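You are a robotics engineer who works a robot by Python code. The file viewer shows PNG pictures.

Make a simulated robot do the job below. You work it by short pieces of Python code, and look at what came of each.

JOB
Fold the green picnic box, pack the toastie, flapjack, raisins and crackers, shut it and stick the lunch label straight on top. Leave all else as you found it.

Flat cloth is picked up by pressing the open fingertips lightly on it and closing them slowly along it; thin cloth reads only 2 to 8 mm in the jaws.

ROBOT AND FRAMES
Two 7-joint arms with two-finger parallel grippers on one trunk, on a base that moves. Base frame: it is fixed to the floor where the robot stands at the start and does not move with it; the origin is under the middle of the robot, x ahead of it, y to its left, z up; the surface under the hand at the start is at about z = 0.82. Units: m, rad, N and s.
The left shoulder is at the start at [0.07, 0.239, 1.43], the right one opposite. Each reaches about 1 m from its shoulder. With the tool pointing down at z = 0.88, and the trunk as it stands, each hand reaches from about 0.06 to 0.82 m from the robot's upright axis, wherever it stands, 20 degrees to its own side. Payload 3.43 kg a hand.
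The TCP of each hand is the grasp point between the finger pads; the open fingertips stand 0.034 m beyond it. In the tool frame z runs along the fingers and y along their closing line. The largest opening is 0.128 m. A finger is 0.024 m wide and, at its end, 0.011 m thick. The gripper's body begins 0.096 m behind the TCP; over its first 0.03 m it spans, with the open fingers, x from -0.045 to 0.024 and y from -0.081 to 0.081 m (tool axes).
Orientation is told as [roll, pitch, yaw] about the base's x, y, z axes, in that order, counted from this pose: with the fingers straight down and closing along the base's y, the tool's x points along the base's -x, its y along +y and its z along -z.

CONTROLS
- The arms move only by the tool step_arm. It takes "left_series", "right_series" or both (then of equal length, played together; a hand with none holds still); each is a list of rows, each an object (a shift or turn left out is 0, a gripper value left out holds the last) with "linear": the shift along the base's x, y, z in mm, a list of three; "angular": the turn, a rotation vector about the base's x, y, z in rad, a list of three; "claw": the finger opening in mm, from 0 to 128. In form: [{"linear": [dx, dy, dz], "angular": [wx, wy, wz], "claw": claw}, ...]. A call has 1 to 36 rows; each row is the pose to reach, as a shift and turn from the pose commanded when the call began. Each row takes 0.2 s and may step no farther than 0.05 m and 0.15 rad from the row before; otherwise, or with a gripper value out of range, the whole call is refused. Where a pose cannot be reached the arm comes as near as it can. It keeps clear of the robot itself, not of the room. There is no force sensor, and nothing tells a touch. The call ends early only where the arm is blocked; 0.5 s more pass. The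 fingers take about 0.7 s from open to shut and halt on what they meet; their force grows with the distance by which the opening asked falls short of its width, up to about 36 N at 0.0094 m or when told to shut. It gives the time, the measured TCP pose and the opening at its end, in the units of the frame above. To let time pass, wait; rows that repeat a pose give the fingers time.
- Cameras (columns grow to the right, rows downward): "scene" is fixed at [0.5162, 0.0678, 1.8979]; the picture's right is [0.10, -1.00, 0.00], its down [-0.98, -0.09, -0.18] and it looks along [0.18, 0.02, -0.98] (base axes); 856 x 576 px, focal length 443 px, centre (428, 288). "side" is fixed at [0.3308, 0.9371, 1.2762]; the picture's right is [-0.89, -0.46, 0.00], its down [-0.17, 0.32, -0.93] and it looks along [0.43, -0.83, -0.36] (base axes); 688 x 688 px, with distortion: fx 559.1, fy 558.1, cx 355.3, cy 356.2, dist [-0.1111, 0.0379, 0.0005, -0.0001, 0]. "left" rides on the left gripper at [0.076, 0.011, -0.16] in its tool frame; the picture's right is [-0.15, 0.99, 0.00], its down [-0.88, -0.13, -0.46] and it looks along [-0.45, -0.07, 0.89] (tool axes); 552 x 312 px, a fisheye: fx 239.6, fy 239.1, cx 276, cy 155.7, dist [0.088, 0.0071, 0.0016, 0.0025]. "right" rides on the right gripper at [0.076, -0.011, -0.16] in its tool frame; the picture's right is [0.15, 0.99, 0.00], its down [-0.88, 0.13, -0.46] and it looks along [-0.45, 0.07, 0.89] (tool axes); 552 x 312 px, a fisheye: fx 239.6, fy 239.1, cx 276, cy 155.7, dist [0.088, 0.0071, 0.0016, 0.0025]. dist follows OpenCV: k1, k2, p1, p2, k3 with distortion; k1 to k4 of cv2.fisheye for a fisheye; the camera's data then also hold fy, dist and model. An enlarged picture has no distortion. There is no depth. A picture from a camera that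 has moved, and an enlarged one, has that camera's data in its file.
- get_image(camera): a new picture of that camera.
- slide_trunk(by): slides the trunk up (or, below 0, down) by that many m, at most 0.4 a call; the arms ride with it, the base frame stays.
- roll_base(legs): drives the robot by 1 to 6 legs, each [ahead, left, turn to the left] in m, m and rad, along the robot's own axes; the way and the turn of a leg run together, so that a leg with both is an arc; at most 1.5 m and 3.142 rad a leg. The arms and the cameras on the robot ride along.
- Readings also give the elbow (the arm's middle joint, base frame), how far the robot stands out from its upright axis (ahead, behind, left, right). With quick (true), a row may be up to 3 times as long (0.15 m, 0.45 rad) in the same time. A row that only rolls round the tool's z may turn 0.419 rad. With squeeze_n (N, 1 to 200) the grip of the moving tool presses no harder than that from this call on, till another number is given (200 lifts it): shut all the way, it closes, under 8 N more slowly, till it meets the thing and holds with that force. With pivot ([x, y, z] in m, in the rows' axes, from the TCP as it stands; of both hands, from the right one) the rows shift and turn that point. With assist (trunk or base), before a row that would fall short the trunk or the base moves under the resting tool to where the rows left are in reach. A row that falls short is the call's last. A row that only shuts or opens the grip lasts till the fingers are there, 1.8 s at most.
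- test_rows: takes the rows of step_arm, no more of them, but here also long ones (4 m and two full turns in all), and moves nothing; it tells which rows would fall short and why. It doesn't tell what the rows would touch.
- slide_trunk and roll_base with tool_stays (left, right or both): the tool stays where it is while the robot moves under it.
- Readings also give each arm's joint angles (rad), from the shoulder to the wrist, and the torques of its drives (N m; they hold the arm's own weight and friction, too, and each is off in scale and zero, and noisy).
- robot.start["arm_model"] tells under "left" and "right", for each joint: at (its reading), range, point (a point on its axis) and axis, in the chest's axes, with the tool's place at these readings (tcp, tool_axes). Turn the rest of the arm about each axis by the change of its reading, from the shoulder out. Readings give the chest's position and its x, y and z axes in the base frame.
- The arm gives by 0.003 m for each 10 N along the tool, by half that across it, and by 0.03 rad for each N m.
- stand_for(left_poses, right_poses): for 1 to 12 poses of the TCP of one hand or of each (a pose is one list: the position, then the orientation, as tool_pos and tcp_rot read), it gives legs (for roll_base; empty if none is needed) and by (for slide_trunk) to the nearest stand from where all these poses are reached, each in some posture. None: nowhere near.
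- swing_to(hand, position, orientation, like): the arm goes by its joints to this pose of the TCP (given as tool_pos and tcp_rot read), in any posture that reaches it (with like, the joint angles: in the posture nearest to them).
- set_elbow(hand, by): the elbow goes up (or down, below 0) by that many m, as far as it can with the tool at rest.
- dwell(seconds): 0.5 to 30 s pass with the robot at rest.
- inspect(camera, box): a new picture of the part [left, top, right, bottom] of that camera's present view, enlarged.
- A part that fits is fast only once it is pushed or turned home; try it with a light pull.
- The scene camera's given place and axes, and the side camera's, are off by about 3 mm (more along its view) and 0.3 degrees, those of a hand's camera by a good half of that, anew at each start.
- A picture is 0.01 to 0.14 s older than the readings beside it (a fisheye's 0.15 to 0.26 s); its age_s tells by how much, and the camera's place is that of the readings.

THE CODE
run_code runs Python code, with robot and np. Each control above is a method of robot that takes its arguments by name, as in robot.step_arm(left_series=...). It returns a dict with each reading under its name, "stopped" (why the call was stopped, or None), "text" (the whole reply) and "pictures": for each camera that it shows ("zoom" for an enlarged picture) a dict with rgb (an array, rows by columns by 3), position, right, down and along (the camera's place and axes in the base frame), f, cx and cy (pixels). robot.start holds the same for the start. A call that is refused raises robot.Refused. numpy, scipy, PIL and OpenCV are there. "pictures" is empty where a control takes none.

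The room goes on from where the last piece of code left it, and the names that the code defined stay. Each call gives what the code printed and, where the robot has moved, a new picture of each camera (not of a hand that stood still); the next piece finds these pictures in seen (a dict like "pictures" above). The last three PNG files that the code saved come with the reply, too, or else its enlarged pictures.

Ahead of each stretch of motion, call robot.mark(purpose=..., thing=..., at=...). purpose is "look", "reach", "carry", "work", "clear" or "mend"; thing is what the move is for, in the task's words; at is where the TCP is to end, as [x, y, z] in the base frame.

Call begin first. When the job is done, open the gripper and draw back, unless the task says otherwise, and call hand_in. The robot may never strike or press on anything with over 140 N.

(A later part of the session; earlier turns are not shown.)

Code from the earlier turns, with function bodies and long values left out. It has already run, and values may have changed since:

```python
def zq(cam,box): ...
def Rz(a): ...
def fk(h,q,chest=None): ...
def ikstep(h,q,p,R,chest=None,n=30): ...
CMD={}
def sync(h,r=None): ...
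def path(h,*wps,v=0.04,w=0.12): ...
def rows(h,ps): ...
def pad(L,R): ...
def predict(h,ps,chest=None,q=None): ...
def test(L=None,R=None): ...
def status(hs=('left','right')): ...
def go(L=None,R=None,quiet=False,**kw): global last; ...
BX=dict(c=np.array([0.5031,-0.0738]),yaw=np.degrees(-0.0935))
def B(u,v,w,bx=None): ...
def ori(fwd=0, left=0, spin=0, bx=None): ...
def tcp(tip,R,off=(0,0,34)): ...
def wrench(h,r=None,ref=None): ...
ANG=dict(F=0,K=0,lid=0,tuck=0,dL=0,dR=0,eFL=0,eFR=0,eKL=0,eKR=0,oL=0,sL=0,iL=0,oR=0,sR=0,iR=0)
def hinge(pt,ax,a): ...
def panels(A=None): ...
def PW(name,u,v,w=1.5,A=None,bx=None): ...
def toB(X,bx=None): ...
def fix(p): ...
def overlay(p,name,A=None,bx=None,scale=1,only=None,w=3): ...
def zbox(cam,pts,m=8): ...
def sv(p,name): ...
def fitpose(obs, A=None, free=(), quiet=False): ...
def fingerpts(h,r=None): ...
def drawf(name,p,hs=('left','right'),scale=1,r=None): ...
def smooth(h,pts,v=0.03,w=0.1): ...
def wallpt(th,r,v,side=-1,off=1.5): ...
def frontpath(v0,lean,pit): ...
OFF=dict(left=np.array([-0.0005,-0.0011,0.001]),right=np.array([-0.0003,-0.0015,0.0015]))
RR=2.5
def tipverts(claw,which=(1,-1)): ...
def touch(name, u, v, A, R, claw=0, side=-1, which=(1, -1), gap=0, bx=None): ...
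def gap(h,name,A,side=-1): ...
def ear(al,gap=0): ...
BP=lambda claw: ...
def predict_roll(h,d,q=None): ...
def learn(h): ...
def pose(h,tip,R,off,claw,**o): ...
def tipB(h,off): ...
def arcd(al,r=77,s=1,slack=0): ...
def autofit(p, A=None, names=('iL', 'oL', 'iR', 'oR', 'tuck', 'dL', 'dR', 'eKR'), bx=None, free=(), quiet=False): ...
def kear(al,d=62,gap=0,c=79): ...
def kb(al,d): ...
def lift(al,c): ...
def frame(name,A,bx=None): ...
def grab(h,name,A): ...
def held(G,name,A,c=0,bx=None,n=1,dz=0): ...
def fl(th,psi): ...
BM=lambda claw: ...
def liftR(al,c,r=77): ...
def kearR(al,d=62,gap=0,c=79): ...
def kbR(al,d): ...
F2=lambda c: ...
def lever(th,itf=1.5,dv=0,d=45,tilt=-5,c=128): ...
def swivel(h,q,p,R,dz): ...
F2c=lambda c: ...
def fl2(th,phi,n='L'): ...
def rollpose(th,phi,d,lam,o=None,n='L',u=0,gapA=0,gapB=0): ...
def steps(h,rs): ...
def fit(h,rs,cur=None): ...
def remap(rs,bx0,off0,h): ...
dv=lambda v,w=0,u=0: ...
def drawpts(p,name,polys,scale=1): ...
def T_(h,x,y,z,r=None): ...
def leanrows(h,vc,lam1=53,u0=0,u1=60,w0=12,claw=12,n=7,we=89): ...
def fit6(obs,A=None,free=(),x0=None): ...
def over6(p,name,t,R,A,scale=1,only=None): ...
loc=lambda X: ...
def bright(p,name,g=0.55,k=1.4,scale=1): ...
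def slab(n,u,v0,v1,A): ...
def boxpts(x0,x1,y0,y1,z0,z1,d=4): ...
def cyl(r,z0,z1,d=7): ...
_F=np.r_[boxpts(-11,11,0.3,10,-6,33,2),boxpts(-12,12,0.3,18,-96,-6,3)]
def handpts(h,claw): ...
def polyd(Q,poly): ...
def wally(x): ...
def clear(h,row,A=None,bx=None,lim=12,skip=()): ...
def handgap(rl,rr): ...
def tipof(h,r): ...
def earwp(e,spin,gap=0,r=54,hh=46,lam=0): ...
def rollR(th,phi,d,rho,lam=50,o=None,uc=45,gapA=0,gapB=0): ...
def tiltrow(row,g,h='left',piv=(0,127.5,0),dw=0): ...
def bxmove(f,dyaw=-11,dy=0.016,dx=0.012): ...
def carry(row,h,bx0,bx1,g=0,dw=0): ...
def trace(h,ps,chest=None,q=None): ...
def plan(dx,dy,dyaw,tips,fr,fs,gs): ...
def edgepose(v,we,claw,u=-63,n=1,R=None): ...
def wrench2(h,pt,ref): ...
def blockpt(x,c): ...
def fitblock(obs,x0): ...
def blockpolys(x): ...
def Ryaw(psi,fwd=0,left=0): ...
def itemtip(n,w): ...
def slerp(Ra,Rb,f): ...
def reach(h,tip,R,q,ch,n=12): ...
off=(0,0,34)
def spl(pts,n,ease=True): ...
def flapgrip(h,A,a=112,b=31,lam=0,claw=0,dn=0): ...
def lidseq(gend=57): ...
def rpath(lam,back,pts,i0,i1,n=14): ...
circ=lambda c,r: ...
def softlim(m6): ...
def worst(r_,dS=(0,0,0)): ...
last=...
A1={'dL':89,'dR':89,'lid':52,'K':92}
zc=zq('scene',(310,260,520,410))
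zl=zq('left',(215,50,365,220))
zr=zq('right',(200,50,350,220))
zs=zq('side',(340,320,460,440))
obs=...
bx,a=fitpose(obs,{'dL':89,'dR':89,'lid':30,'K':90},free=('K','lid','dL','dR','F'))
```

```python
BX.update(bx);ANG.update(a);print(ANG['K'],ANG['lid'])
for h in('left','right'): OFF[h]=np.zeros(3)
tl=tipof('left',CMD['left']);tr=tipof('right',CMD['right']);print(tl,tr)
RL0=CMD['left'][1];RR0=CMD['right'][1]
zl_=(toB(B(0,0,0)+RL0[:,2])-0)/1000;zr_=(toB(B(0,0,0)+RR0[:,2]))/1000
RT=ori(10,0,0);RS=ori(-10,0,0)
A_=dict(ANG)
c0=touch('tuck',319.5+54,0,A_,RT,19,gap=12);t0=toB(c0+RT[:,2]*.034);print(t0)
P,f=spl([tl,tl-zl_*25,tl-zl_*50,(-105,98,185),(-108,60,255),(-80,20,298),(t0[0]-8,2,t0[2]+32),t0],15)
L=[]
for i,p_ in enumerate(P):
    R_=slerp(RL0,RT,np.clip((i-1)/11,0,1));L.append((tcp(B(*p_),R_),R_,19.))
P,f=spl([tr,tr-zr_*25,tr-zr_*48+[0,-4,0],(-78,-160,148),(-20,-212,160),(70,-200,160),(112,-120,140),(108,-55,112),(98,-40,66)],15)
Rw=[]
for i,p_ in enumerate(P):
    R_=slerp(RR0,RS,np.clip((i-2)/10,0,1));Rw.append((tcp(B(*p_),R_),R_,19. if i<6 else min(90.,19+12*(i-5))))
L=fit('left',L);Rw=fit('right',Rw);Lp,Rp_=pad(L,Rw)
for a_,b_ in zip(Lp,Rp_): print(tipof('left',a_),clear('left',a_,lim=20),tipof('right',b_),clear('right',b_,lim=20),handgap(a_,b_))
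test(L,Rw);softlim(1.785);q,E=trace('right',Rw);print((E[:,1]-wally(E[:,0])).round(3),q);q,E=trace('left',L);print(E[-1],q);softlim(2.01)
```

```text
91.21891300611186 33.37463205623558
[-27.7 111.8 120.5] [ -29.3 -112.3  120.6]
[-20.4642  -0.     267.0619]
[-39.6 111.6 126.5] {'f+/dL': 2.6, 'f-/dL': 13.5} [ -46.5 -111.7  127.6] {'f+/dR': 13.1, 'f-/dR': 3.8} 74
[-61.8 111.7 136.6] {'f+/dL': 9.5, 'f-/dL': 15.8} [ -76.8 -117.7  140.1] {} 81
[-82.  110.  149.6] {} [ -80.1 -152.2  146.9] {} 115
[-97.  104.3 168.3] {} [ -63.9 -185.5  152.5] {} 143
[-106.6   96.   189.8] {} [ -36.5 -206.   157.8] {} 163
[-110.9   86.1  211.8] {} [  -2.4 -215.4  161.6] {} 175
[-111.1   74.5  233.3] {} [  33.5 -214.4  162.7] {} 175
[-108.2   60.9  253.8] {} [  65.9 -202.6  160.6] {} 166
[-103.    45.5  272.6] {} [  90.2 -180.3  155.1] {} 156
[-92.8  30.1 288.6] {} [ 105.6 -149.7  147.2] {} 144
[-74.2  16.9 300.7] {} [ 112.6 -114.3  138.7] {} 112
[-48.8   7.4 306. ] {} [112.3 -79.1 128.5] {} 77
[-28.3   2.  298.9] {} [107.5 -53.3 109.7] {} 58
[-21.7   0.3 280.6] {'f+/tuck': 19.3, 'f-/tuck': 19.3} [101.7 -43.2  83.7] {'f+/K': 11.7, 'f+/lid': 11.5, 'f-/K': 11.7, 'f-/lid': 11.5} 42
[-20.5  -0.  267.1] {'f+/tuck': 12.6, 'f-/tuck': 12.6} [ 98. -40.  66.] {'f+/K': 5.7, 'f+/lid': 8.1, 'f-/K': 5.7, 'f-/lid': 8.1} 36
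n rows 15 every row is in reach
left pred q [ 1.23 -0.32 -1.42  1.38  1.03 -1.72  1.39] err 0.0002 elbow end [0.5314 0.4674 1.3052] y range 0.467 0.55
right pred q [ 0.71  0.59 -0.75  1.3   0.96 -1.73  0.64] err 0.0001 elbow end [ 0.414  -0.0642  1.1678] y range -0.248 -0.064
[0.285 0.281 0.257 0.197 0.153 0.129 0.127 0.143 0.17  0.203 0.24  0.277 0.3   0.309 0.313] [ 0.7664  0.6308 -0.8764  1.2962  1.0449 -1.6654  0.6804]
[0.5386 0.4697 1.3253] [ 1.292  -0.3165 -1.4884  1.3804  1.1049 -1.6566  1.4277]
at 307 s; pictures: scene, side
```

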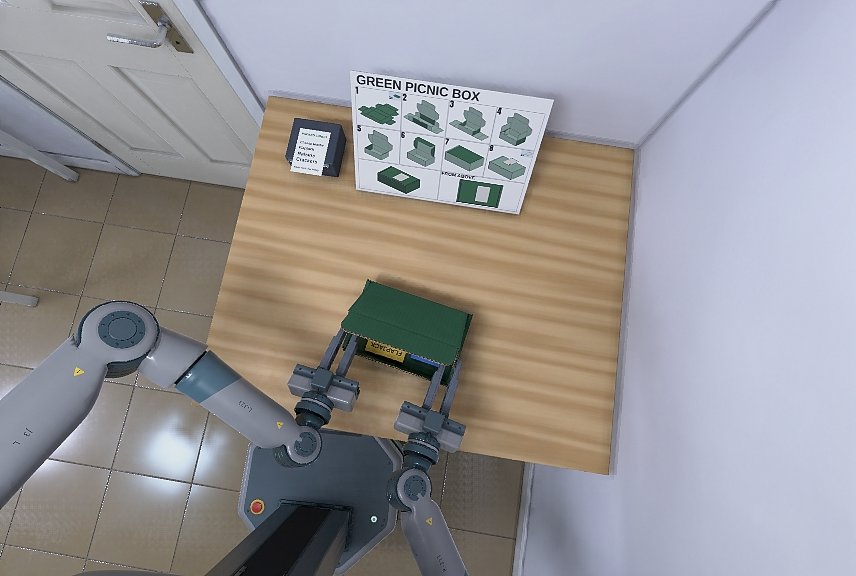

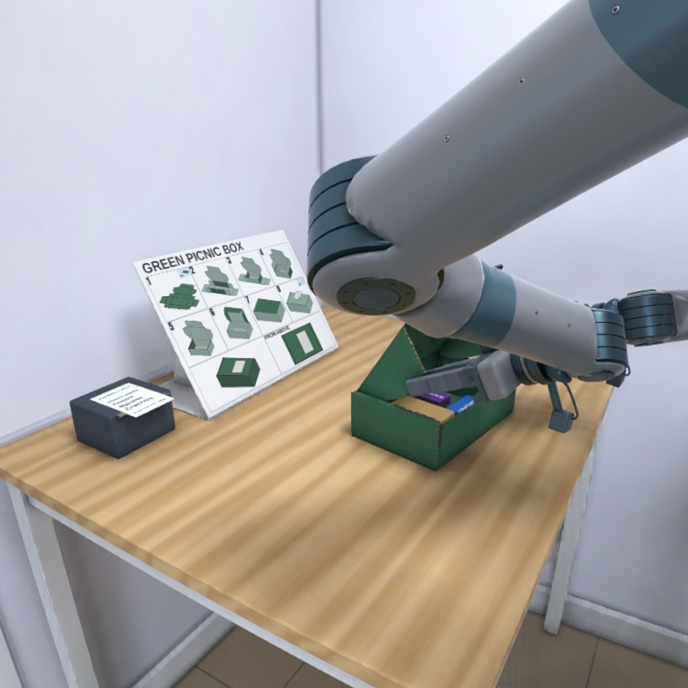

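```python
t,T,P_,A__=fk('right',last['right_joint angles']);S=P_[1]
c0=touch('tuck',319.5+54,10,A_,RT,19,gap=12);t0=toB(c0+RT[:,2]*.034)
P,f=spl([tl,tl-zl_*25,tl-zl_*50,(-105,98,185),(-108,64,255),(-80,28,298),(t0[0]-8,12,t0[2]+32),t0],15)
L=[]
for i,p_ in enumerate(P):
    R_=slerp(RL0,RT,np.clip((i-1)/11,0,1));L.append((tcp(B(*p_),R_),R_,19.))
P,f=spl([tr,tr-zr_*25,tr-zr_*48+[0,-4,0],(-74,-152,140),(-15,-192,135),(70,-188,130),(116,-125,122),(110,-58,105),(95.5,-42,66)],15)
Rw=[]
for i,p_ in enumerate(P):
    R_=slerp(RR0,RS,np.clip((i-1.3)/9.7,0,1));Rw.append((tcp(B(*p_),R_),R_,19. if i<7 else min(110.,19+16*(i-6))))
L=fit('left',L);Rw=fit('right',Rw);Lp,Rp_=pad(L,Rw)
softlim(1.785);q=last['right_joint angles']
def segd(X,a,b):
    t=np.clip((X-a)@(b-a)/((b-a)@(b-a)),0,1);return np.linalg.norm(X-a-t[:,None]*(b-a),axis=1).min()
TK=np.array([PW('tuck',u,v) for u in(320,350,391) for v in(-110,-50,0)])
for a_,b_ in zip(Lp,Rp_):
    q,e=ikstep('right',q,b_[0],b_[1]);PP=fk('right',q)[2]
    X=np.vstack([a_[0]+Q@a_[1].T/1000 for Q in handpts('left',19).values()])
    print(tipof('right',b_),clear('right',b_,lim=25),handgap(a_,b_),'elb %.3f worst %.3f'%(PP[3][1]-wally(PP[3][0]),worst(b_)),'fore-tuck %.3f fore-left %.3f'%(segd(TK,PP[3],PP[5]),segd(X,PP[3],PP[5])))
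softlim(2.01);test(L,Rw)
```

```text
[ -44.9 -111.9  126.9] {'f+/dR': 12.9, 'f-/dR': 3.7} 74 elb 0.285 worst 0.172 fore-tuck 0.248 fore-left 0.163
[ -73.9 -115.1  138.7] {'f+/dR': 23.1, 'f-/dR': 23.1} 78 elb 0.283 worst 0.167 fore-tuck 0.275 fore-left 0.166
[ -76.2 -145.8  140.4] {'f+/dR': 23.6} 109 elb 0.239 worst 0.144 fore-tuck 0.266 fore-left 0.195
[ -58.1 -173.6  138.1] {} 133 elb 0.190 worst 0.126 fore-tuck 0.235 fore-left 0.207
[ -29.9 -188.   135.9] {} 151 elb 0.157 worst 0.119 fore-tuck 0.197 fore-left 0.214
[   2.4 -195.3  134.1] {'rail/tuck': 24.9} 164 elb 0.143 worst 0.118 fore-tuck 0.161 fore-left 0.216
[  34.6 -197.   132.5] {'rail/tuck': 19.8, 'body/tuck': 17.9} 167 elb 0.146 worst 0.124 fore-tuck 0.139 fore-left 0.222
[  64.6 -190.5  130.5] {} 172 elb 0.163 worst 0.136 fore-tuck 0.138 fore-left 0.228
[  90.1 -173.4  127.5] {} 176 elb 0.190 worst 0.156 fore-tuck 0.154 fore-left 0.230
[ 108.6 -147.3  124.1] {} 166 elb 0.224 worst 0.185 fore-tuck 0.157 fore-left 0.213
[ 117.5 -115.   121.3] {} 137 elb 0.262 worst 0.221 fore-tuck 0.148 fore-left 0.183
[116.6 -81.7 116.9] {} 107 elb 0.285 worst 0.260 fore-tuck 0.149 fore-left 0.150
[109.3 -56.6 103.5] {} 66 elb 0.298 worst 0.272 fore-tuck 0.130 fore-left 0.116
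[100.9 -45.9  81.4] {'f+/K': 9.8, 'f+/lid': 9.8, 'f-/K': 9.8, 'f-/lid': 9.8, 'f-/dR': 12.4, 'f-/eKR': 16.4, 'f-/oR': 16.1, 'f-/sR': 14.4, 'f-/iR': 14.0} 47 elb 0.305 worst 0.279 fore-tuck 0.112 fore-left 0.102
[ 95.5 -42.   66. ] {'f+/K': 3.2, 'f+/lid': 5.7, 'f-/K': 3.2, 'f-/lid': 5.7, 'f-/dR': 11.0, 'f-/eKR': 15.5, 'f-/oR': 17.7, 'f-/sR': 14.6, 'f-/iR': 12.8} 40 elb 0.309 worst 0.283 fore-tuck 0.100 fore-left 0.096
n rows 15 every row is in reach
left pred q [ 1.24 -0.3  -1.43  1.41  1.04 -1.72  1.4 ] err 0.0002 elbow end [0.5354 0.4771 1.3048] y range 0.477 0.55
right pred q [ 0.7   0.59 -0.74  1.31  0.95 -1.73  0.64] err 0.0002 elbow end [ 0.411  -0.0655  1.1659] y range -0.23 -0.065
at 307 s; pictures: scene, side
```

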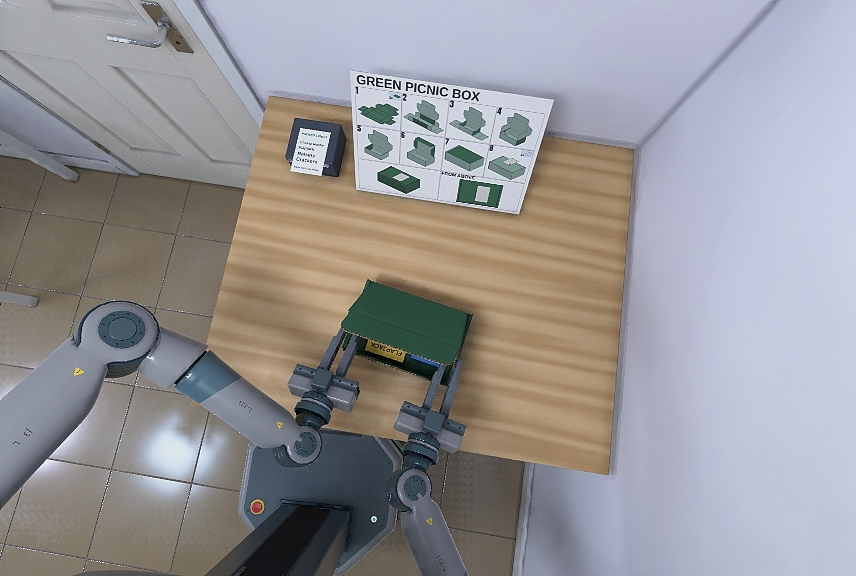

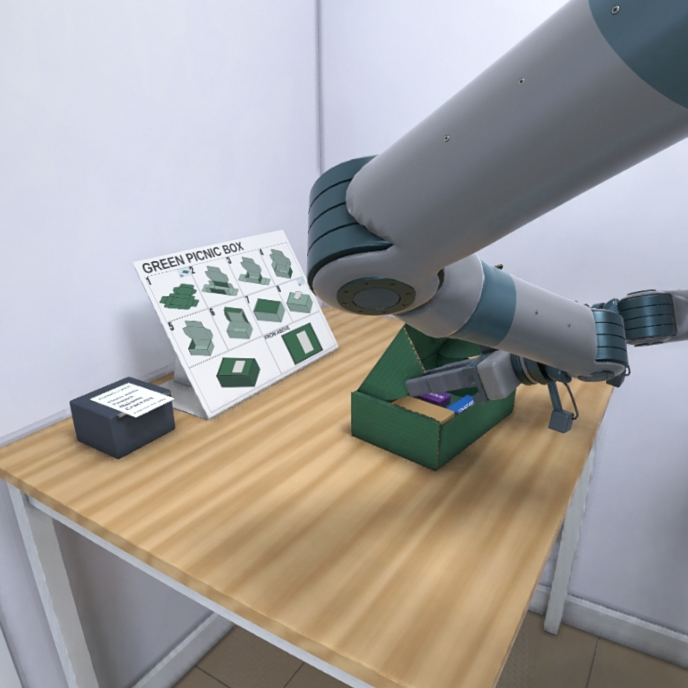

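```python
for i in (0,1): L[i]=(L[i][0]+dv(2.0),L[i][1],L[i][2])
Rw[0]=(Rw[0][0]+dv(-2.0),Rw[0][1],Rw[0][2])
for i,d in((4,-3),(5,-6),(6,-6),(7,-4)): Rw[i]=(Rw[i][0]+dv(d),Rw[i][1],Rw[i][2])
robot.mark(purpose='reach',thing='tuck flap of the green picnic box',at=L[-1][0].tolist())
go(fit('left',L),fit('right',Rw))
print(tipB('left',off),tipB('right',off))
zs=zq('side',(320,250,560,490));overlay(zs,'c.png',only=('dL','dR','lid','tuck','oL','F','sR'))
```

```text
left pos [0.5785 0.1314 1.1216] err mm [ 0.6 -1.5  1.3] rot err [-0.     0.003 -0.003] open 0.0189 elbow [0.5475, 0.4828, 1.3337] q [ 1.32 -0.3  -1.51  1.43  1.14 -1.64  1.47]
right pos [0.6912 0.0532 0.9193] err mm [ 0.5 -0.3  0. ] rot err [-0.002  0.002 -0.   ] open 0.1102 elbow [0.4072, -0.0664, 1.1635] q [ 0.68  0.6  -0.72  1.34  0.94 -1.75  0.65]
t 310.9 out [0.701, 0.299, 0.311, 0.552] base [0.0921, 0.4006, -0.003] chest [0.0944, 0.3972, 1.4303]
[-19.6568   8.5763 268.3017] [ 96.0072 -42.2003  66.0253]
at 311 s; pictures: scene, right, left, side, c.png
```

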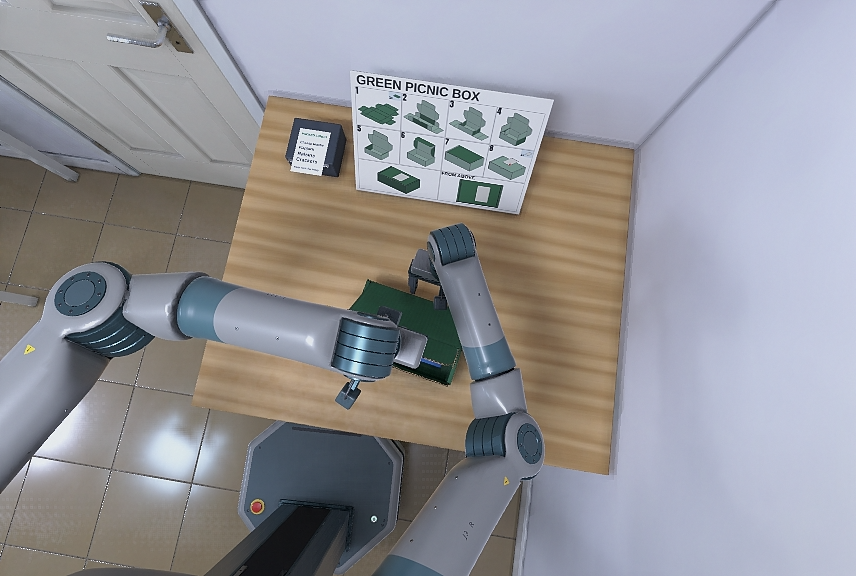

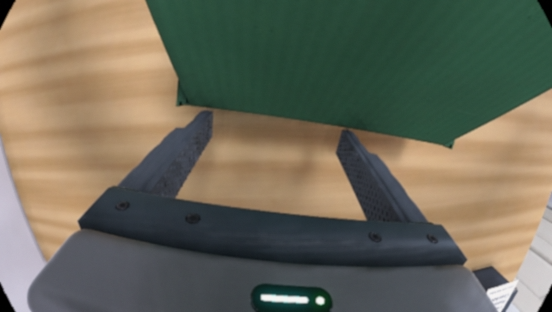

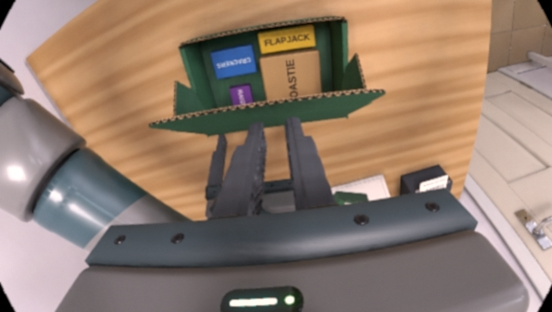

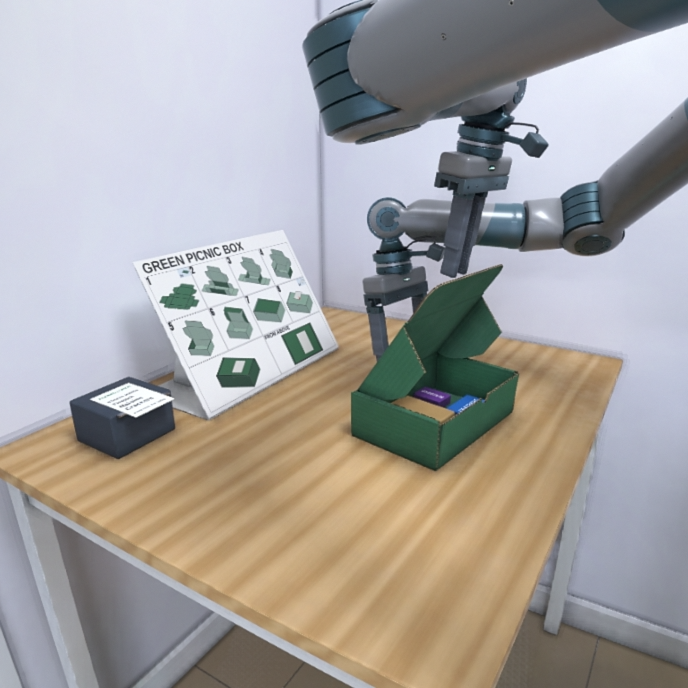

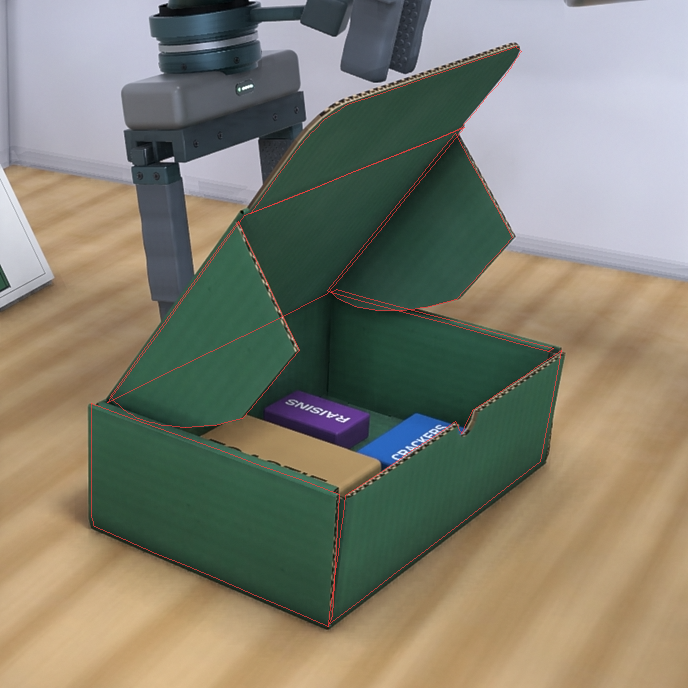

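```python
def tuckpose(g,tau,R=RT,v=10,d0=65,drift=2,extra=0,K=None):
    K=K or ANG['K'];A={'K':K,'lid':g-(K-90),'tuck':tau};th=g+tau
    M=frame('tuck',A);n=-M[:3,2];z=R[:,2];x=R[:,0]
    d=d0-drift*min(1,tau/30)-RR*np.radians(th-34.6)
    s=1 if x@n<0 else -1
    if s<0:d-=24-2*RR
    C=PW('tuck',319.5+d,v,0,A)+n*(RR-extra)/1000
    tip=C+z*RR/1000-s*x*(12-RR)/1000
    return (tcp(tip,R)-OFF['left'],R,19.),A,d
learn('left')
sched=[(34.6,0),(38,5),(42,13),(45,22),(48,33),(50,44),(52,56),(54,68),(55.5,79),(57,90)]
L=[]
for g,ta in sched:
    r_,A,d=tuckpose(g,ta,extra=1+2*ta/90);L.append(r_);print(g,ta,round(d,1),tipof('left',r_),clear('left',r_,A,lim=10),handgap(r_,CMD['right']))
print(steps('left',L))
t=robot.test_rows(left_series=rows('left',L))['text'];print(t)
if 'every row is in reach' in t:
    robot.mark(purpose='work',thing='tuck flap of the green picnic box',at=L[-1][0].tolist())
    ref=last;go(fit('left',L));print(wrench('left',ref=ref),wrench('right',ref=ref),tipB('right',off))
    zs=zq('side',(320,290,540,490));overlay(zs,'c.png',A,only=('dL','dR','lid','tuck','oL','F','sR'))
```

```text
34.6 0 65.0 [-35.2  10.  265.5] {'f+/tuck': -0.4, 'f-/tuck': -0.4} 52
38 5 64.3 [-50.1  10.  253.7] {'f+/tuck': -0.6, 'f-/tuck': -0.6} 66
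42 13 63.2 [-67.2  10.  236. ] {'f+/tuck': -0.8, 'f-/tuck': -0.8} 85
45 22 62.1 [-79.2  10.  218.3] {'f+/tuck': -1.0, 'f-/tuck': -1.0} 97
48 33 61.0 [-88.6  10.  197.5] {'f+/tuck': -1.0, 'f-/tuck': -1.0} 102
50 44 60.4 [-92.8  10.  179.3] {'f+/tuck': -1.0, 'f-/tuck': -1.0} 103
52 56 40.8 [-93.9  10.  162.9] {'f+/tuck': -1.3, 'f-/tuck': -1.3} 101
54 68 40.2 [-92.8  10.  149.4] {'f+/tuck': -1.1, 'f-/tuck': -1.1} 98
55.5 79 39.6 [-89.5  10.  139.1] {'f+/tuck': -1.1, 'f-/tuck': -1.1} 93
57 90 39.1 [-84.8  10.  130.3] {'f+/tuck': -1.2, 'f-/tuck': -1.2} 88
[(np.float64(15.9), 0.0), (np.float64(19.0), 0.0), (np.float64(24.5), 0.0), (np.float64(21.4), 0.0), (np.float64(22.9), 0.0), (np.float64(18.7), 0.0), (np.float64(16.4), 0.0), (np.float64(13.6), 0.0), (np.float64(10.8), 0.0), (np.float64(10.0), 0.0)]
every row is in reach
left pos [0.5149 0.1506 0.9824] err mm [0.2 1.6 0.1] rot err [-0.002  0.006 -0.003] open 0.0189 elbow [0.5199, 0.4965, 1.2473] q [ 1.12 -0.26 -1.71  1.5   0.96 -1.53  1.59]
t 313.4 out [0.701, 0.299, 0.31, 0.553] base [0.0921, 0.4006, -0.003] chest [0.095, 0.3962, 1.4291]
[-3.0834 -2.886  -3.1105] [-0.398   0.3138  1.2497] [ 95.9774 -42.4471  66.0252]
at 313 s; pictures: scene, left, side, c.png
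```

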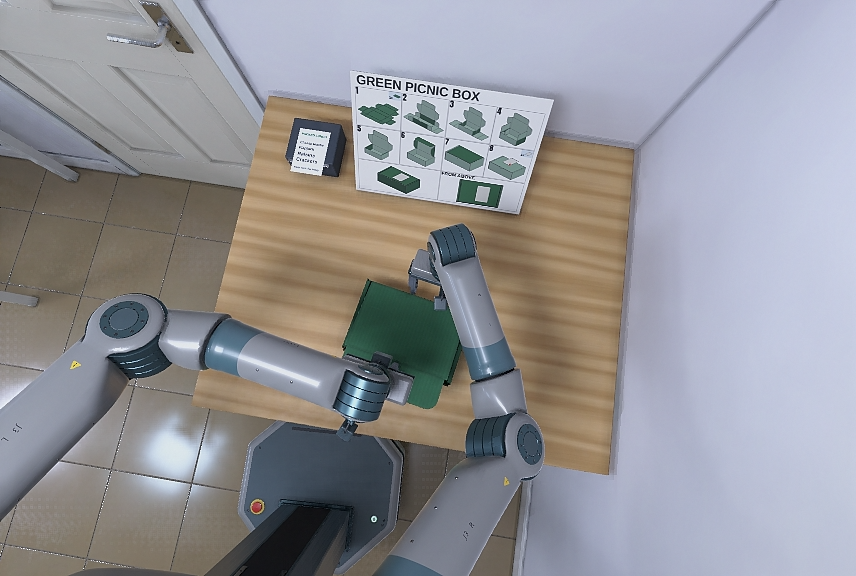

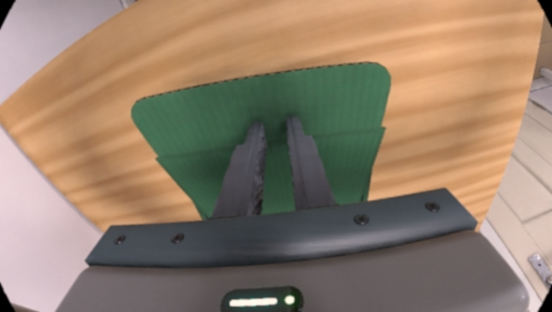

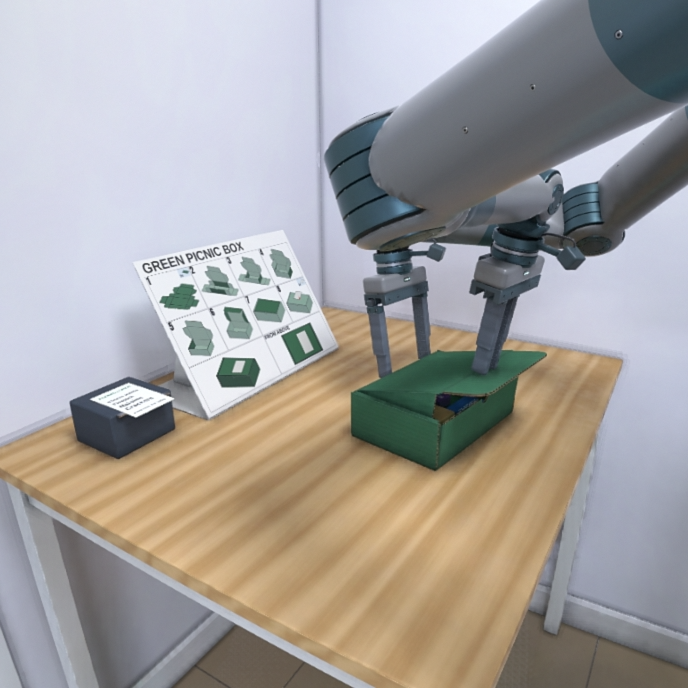

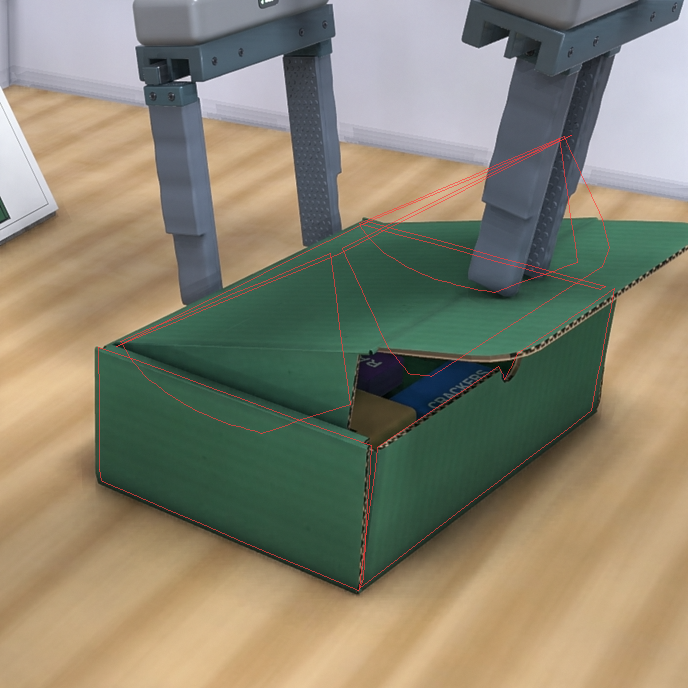

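```python
zs0=zs
L=[(tcp(B(u,10,w),RT)-OFF['left'],RT,19.) for u,w in((-87,145),(-91,168),(-94,190))]
robot.mark(purpose='mend',thing='tuck flap of the green picnic box',at=L[-1][0].tolist())
go(L)
zs=zq('side',(320,270,560,490));sv(zs,'c.png')
```

```text
left pos [0.5044 0.1511 1.0427] err mm [-1.3  0.   0.7] rot err [-0.003  0.004 -0.002] open 0.0189 elbow [0.5334, 0.4958, 1.2749] q [ 1.18 -0.26 -1.65  1.61  1.02 -1.62  1.64]
t 314.4 out [0.701, 0.299, 0.31, 0.552] base [0.0921, 0.4006, -0.003] chest [0.0952, 0.3957, 1.4298]
at 314 s; pictures: scene, left, side, c.png
```

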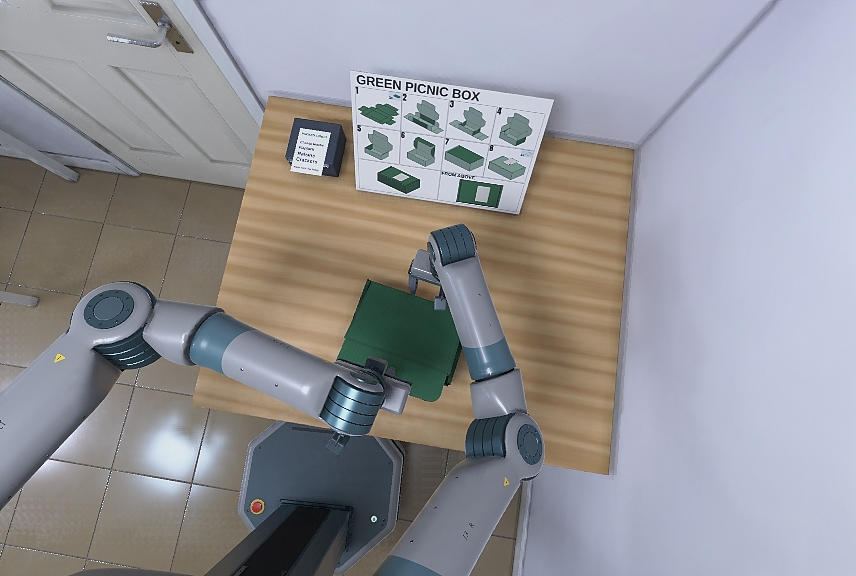

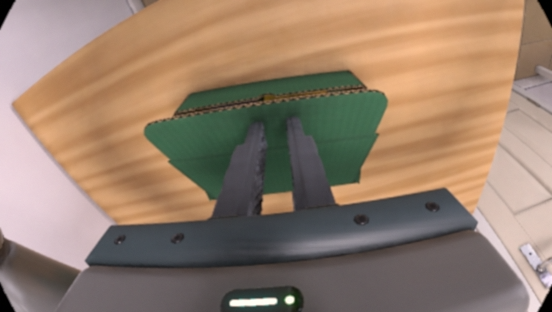

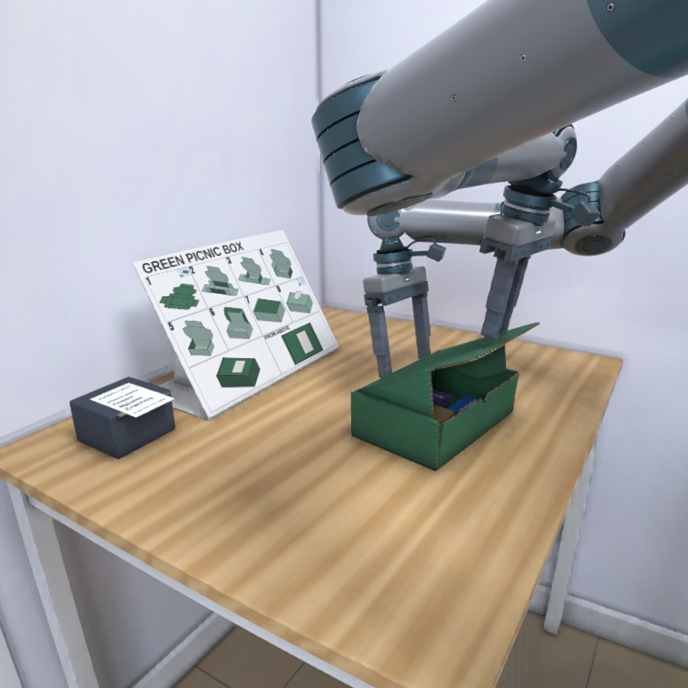

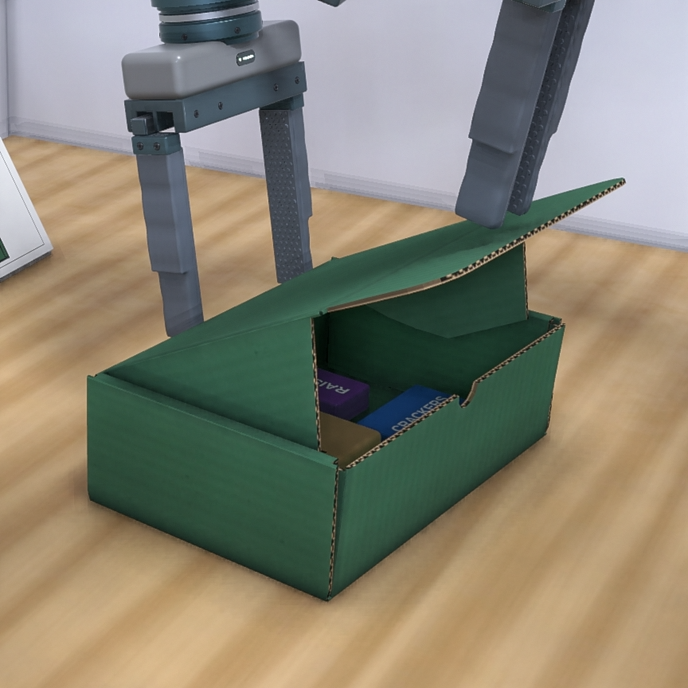

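```python
zc=zq('scene',(320,270,490,420))
zl=zq('left',(120,40,420,220))
obs=[(zs,'oL',83,204.7,0,87,376),(zs,'oL',-83,204.7,0,338,459),(zs,'dL',313,115,0,311,319),(zs,'dL',289,183.3,1.5,319,450),(zs,'tuck',391.5,89,1.5,441,281),(zs,'tuck',391.5,-89,1.5,623,181),(zs,'dR',289,-183.3,3,527,319)]
bx,a=fitpose(obs,{'lid':60},free=('lid','tuck'))
overlay(zs,'c.png',a,only=('dL','dR','lid','tuck','oL','F','sR'));overlay(zc,'a.png',a,only=('lid','tuck','oL','F','sR','K'));overlay(zl,'b.png',a,only=('lid','tuck','F'))
print(clear('left',CMD['left'],a,lim=20))
```

```text
{'c': array([0.6031, 0.1137]), 'yaw': np.float64(-13.93812759094821)} {'lid': np.float64(61.9), 'tuck': np.float64(-0.2)} res [ 2.2  4.3  2.6  3.2 11.6  1.9  0.5]
{'f+/tuck': 12.1, 'f-/tuck': 12.1}
at 314 s; pictures: c.png, a.png, b.png
```

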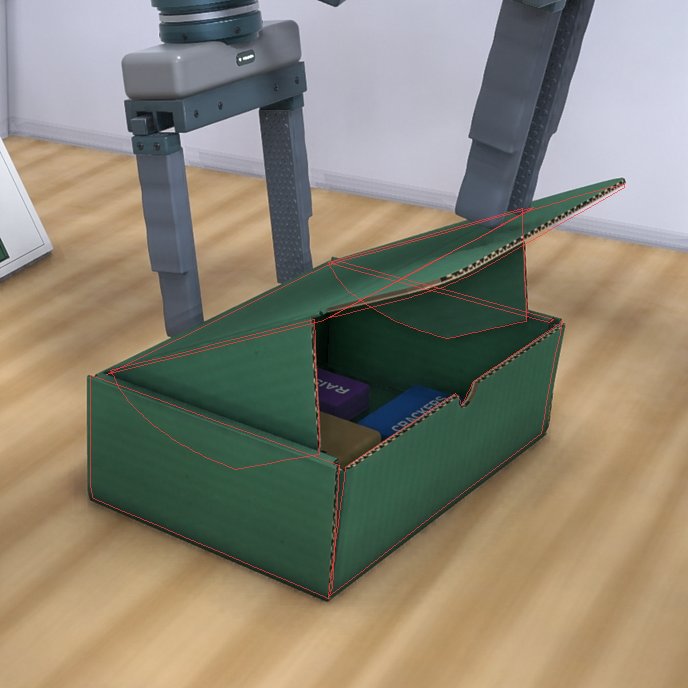

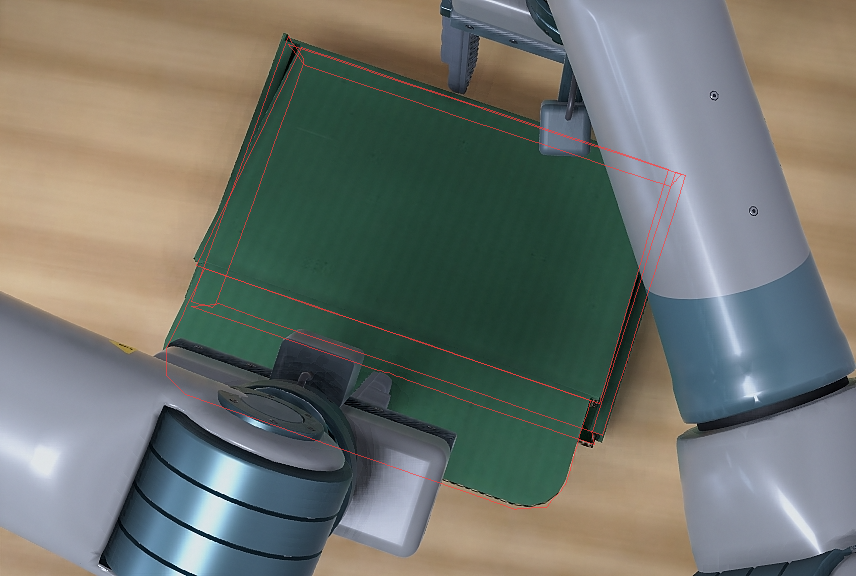

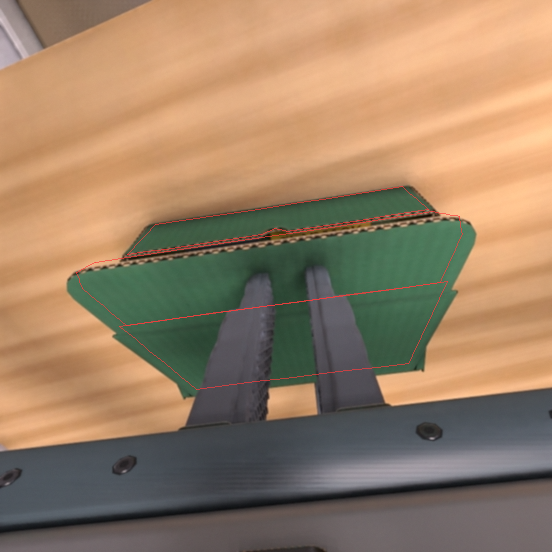

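```python
ANG['lid']=60.8;ANG['tuck']=0
def edgepose(g,tau,lam,c=16,extra=0,v=10):
    K=ANG['K'];A={'K':K,'lid':g-(K-90),'tuck':tau};R=ori(lam)
    E=PW('tuck',391.5,v,0,A)+dv(0,0,extra);tip=E+R[:,2]*c/1000+R[:,0]*.012
    return (tcp(tip,R)-OFF['left'],R,19.),A
learn('left');OFF['left']*=0.5
L=[(tcp(B(u,10,w),ori(lam))-OFF['left'],ori(lam),19.) for u,w,lam in((-108,205,4),(-135,208,-3),(-150,192,-10))]
L.append(edgepose(62,0,-13,extra=-5,c=14)[0])
for r_ in L: print(tipof('left',r_),clear('left',r_,lim=15))
sched=[(62.7,3,-13,2),(64,10,-13,6),(64.5,20,-12,8),(64,31,-11,8),(62,43,-9,8),(60,55,-7,8),(58,67,-5,8),(55.5,79,-3,8),(53,92,0,8)]
for g,ta,lam,ex in sched:
    r_,A=edgepose(g,ta,lam,extra=ex);L.append(r_);print(g,ta,tipof('left',r_),clear('left',r_,A,lim=15,skip=('tuck',)),handgap(r_,CMD['right']))
print(steps('left',L))
t=robot.test_rows(left_series=rows('left',L))['text'];print(t)
if 'every row is in reach' in t:
    robot.mark(purpose='work',thing='tuck flap of the green picnic box',at=L[-1][0].tolist())
    ref=last;go(fit('left',L));print(wrench('left',ref=ref),wrench('right',ref=ref),tipB('right',off))
    zs=zq('side',(320,290,540,490));overlay(zs,'c.png',A,only=('dL','dR','lid','tuck','oL','F','sR'))
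```

```text
[-108.   10.  205.] {}
[-135.   10.  208.] {}
[-150.   10.  192.] {'f+/tuck': 14.5, 'f-/tuck': 14.5}
[-143.5   10.   178.8] {'f+/tuck': 5.1, 'f-/tuck': 5.1}
62.7 3 [-140.   10.  171.] {} 92
64 10 [-141.4   10.   158.1] {} 91
64.5 20 [-142.5   10.   143.7] {} 93
64 31 [-142.    10.   131.5] {} 92
62 43 [-137.1   10.   123.6] {} 92
60 55 [-129.8   10.   116. ] {} 90
58 67 [-120.4   10.   109.3] {} 86
55.5 79 [-108.6   10.   105.4] {} 80
53 92 [-93.9  10.  101.7] {} 75
[(np.float64(18.7), 0.105), (np.float64(23.0), 0.122), (np.float64(19.7), 0.122), (np.float64(15.8), 0.052), (np.float64(8.6), 0.0), (np.float64(13.0), 0.0), (np.float64(14.4), 0.017), (np.float64(12.1), 0.017), (np.float64(8.6), 0.035), (np.float64(9.5), 0.035), (np.float64(10.5), 0.035), (np.float64(11.3), 0.035), (np.float64(13.5), 0.052)]
every row is in reach
left pos [0.5102 0.1489 0.9559] err mm [-2.6  0.7  0.8] rot err [-0.     0.007 -0.   ] open 0.019 elbow [0.5108, 0.4848, 1.2344] q [ 1.07 -0.28 -1.68  1.34  1.09 -1.5   1.44]
t 317.5 out [0.701, 0.299, 0.31, 0.553] base [0.0921, 0.4006, -0.003] chest [0.0955, 0.3954, 1.4297]
[ 1.8671 -1.1449 -0.7903] [-2.9221  1.11   -2.1729] [ 98.6758 -42.7878  67.3017]
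at 317 s; pictures: scene, left, side, c.png
```

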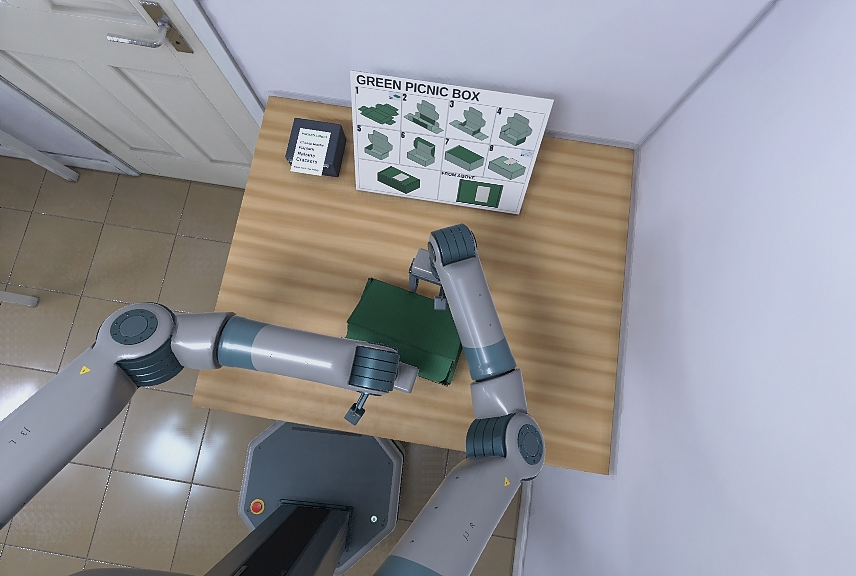

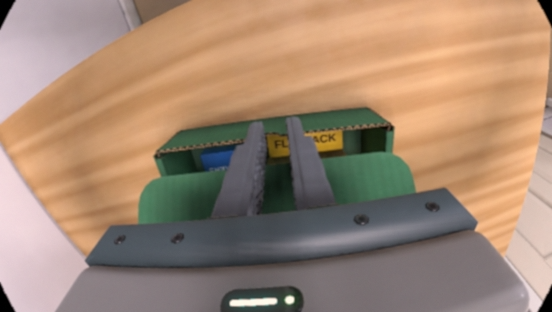

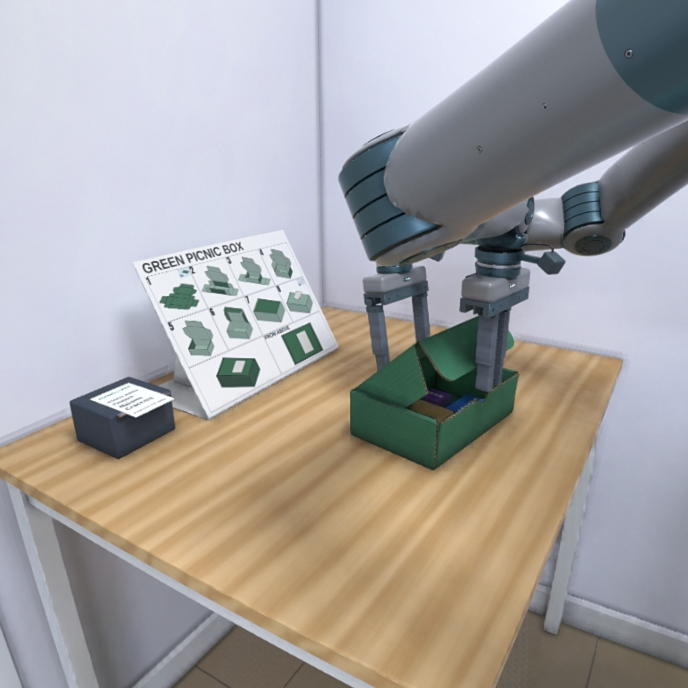

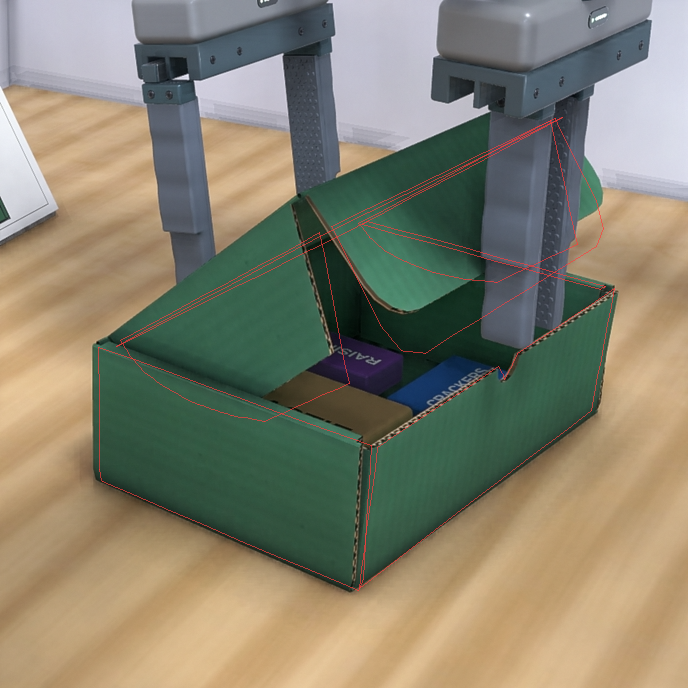

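```python
zc=zq('scene',(320,260,490,400))
sv(zc,'a.png')
zs2=zq('side',(340,320,480,480));bright(zs2,'b.png',0.7,1.0,1)
zr=zq('right',(150,40,480,200));sv(zr,'c.png')
```

```text
at 317 s; pictures: a.png, b.png, c.png
```

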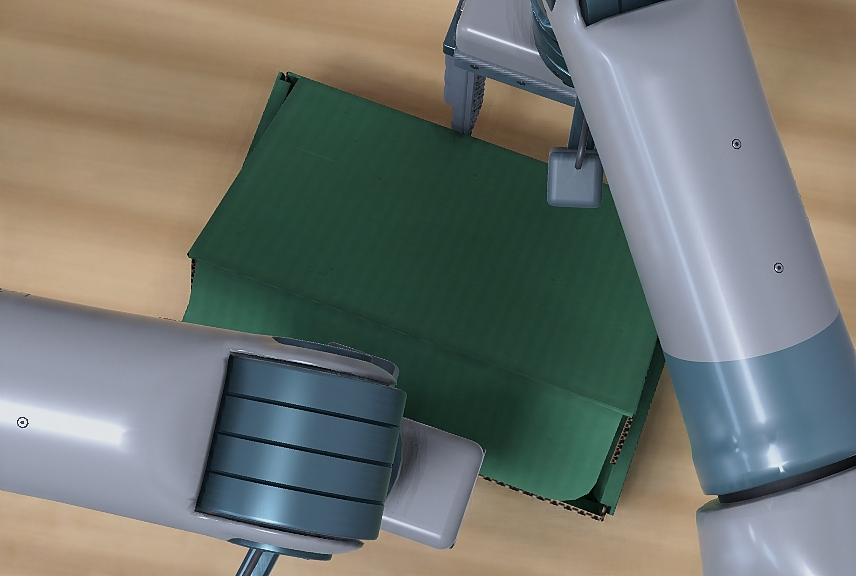

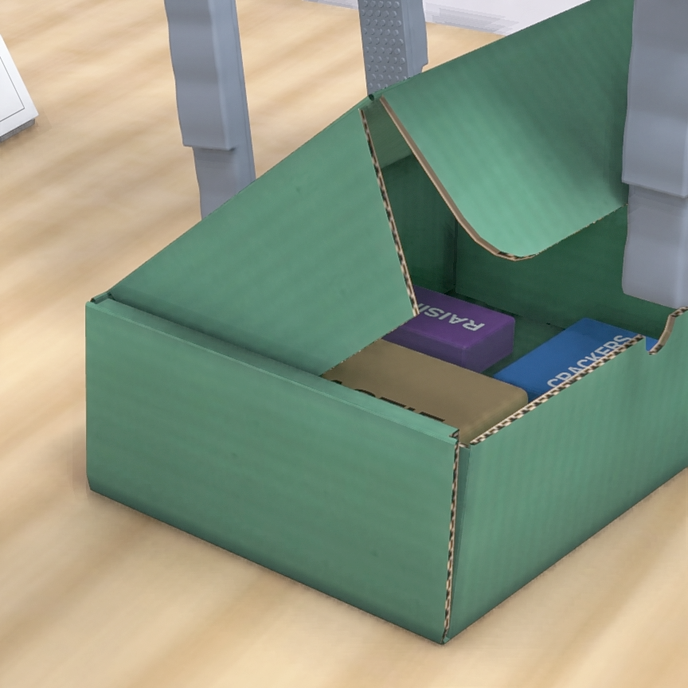

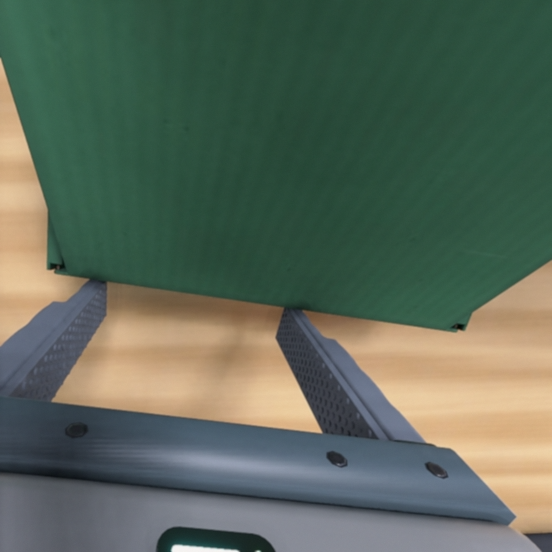

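```python
obs=[(zs2,'oL',83,204.7,0,87,302),(zs2,'oL',-83,204.7,0,459,433),(zs2,'dL',313,115,0,360,109),(zs2,'dL',289,183.3,1.5,415,315),(zs2,'tuck',391.5,89,1.5,531,257),
 (zr,'oR',83,-204.7,0,47,269),(zr,'oL',83,204.7,0,467,329),(zr,'K',160,-123.2,0,55,272),(zr,'K',160,123.2,0,457,331),
 (zc,'lid',319.5,115,0,188,256),(zc,'lid',319.5,-115,0,634,415),(zc,'oL',83,204.7,0,280,71),(zc,'oR',-83,-204.7,0,614,516),(zc,'F',-160,-123.2,0,603,520),(zc,'tuck',391.5,-89,0,563,500)]
bx,a=fitpose(obs,{'lid':46,'tuck':88},free=('K','lid','tuck','F'))
overlay(zs2,'c.png',a,bx=bx,only=('dL','lid','tuck','oL','F'));overlay(zc,'a.png',a,bx=bx,only=('lid','tuck','oL','oR','F','K'))
print(toB(PW('tuck',391.5,10,0,a,bx),bx),toB(T_('left',-12,0,34),bx))
```

```text
{'c': array([0.6028, 0.1156]), 'yaw': np.float64(-13.751846585582747)} {'K': np.float64(89.2), 'lid': np.float64(48.1), 'tuck': np.float64(90.3), 'F': np.float64(86.8)} res [0.9 3.2 0.8 1.4 0.4 1.5 1.5 1.6 0.2 1.5 1.1 2.  1.3 1.7 7.3]
[-84.2015  10.     135.6459] [-86.0422  10.3743 102.0169]
at 317 s; pictures: c.png, a.png
```

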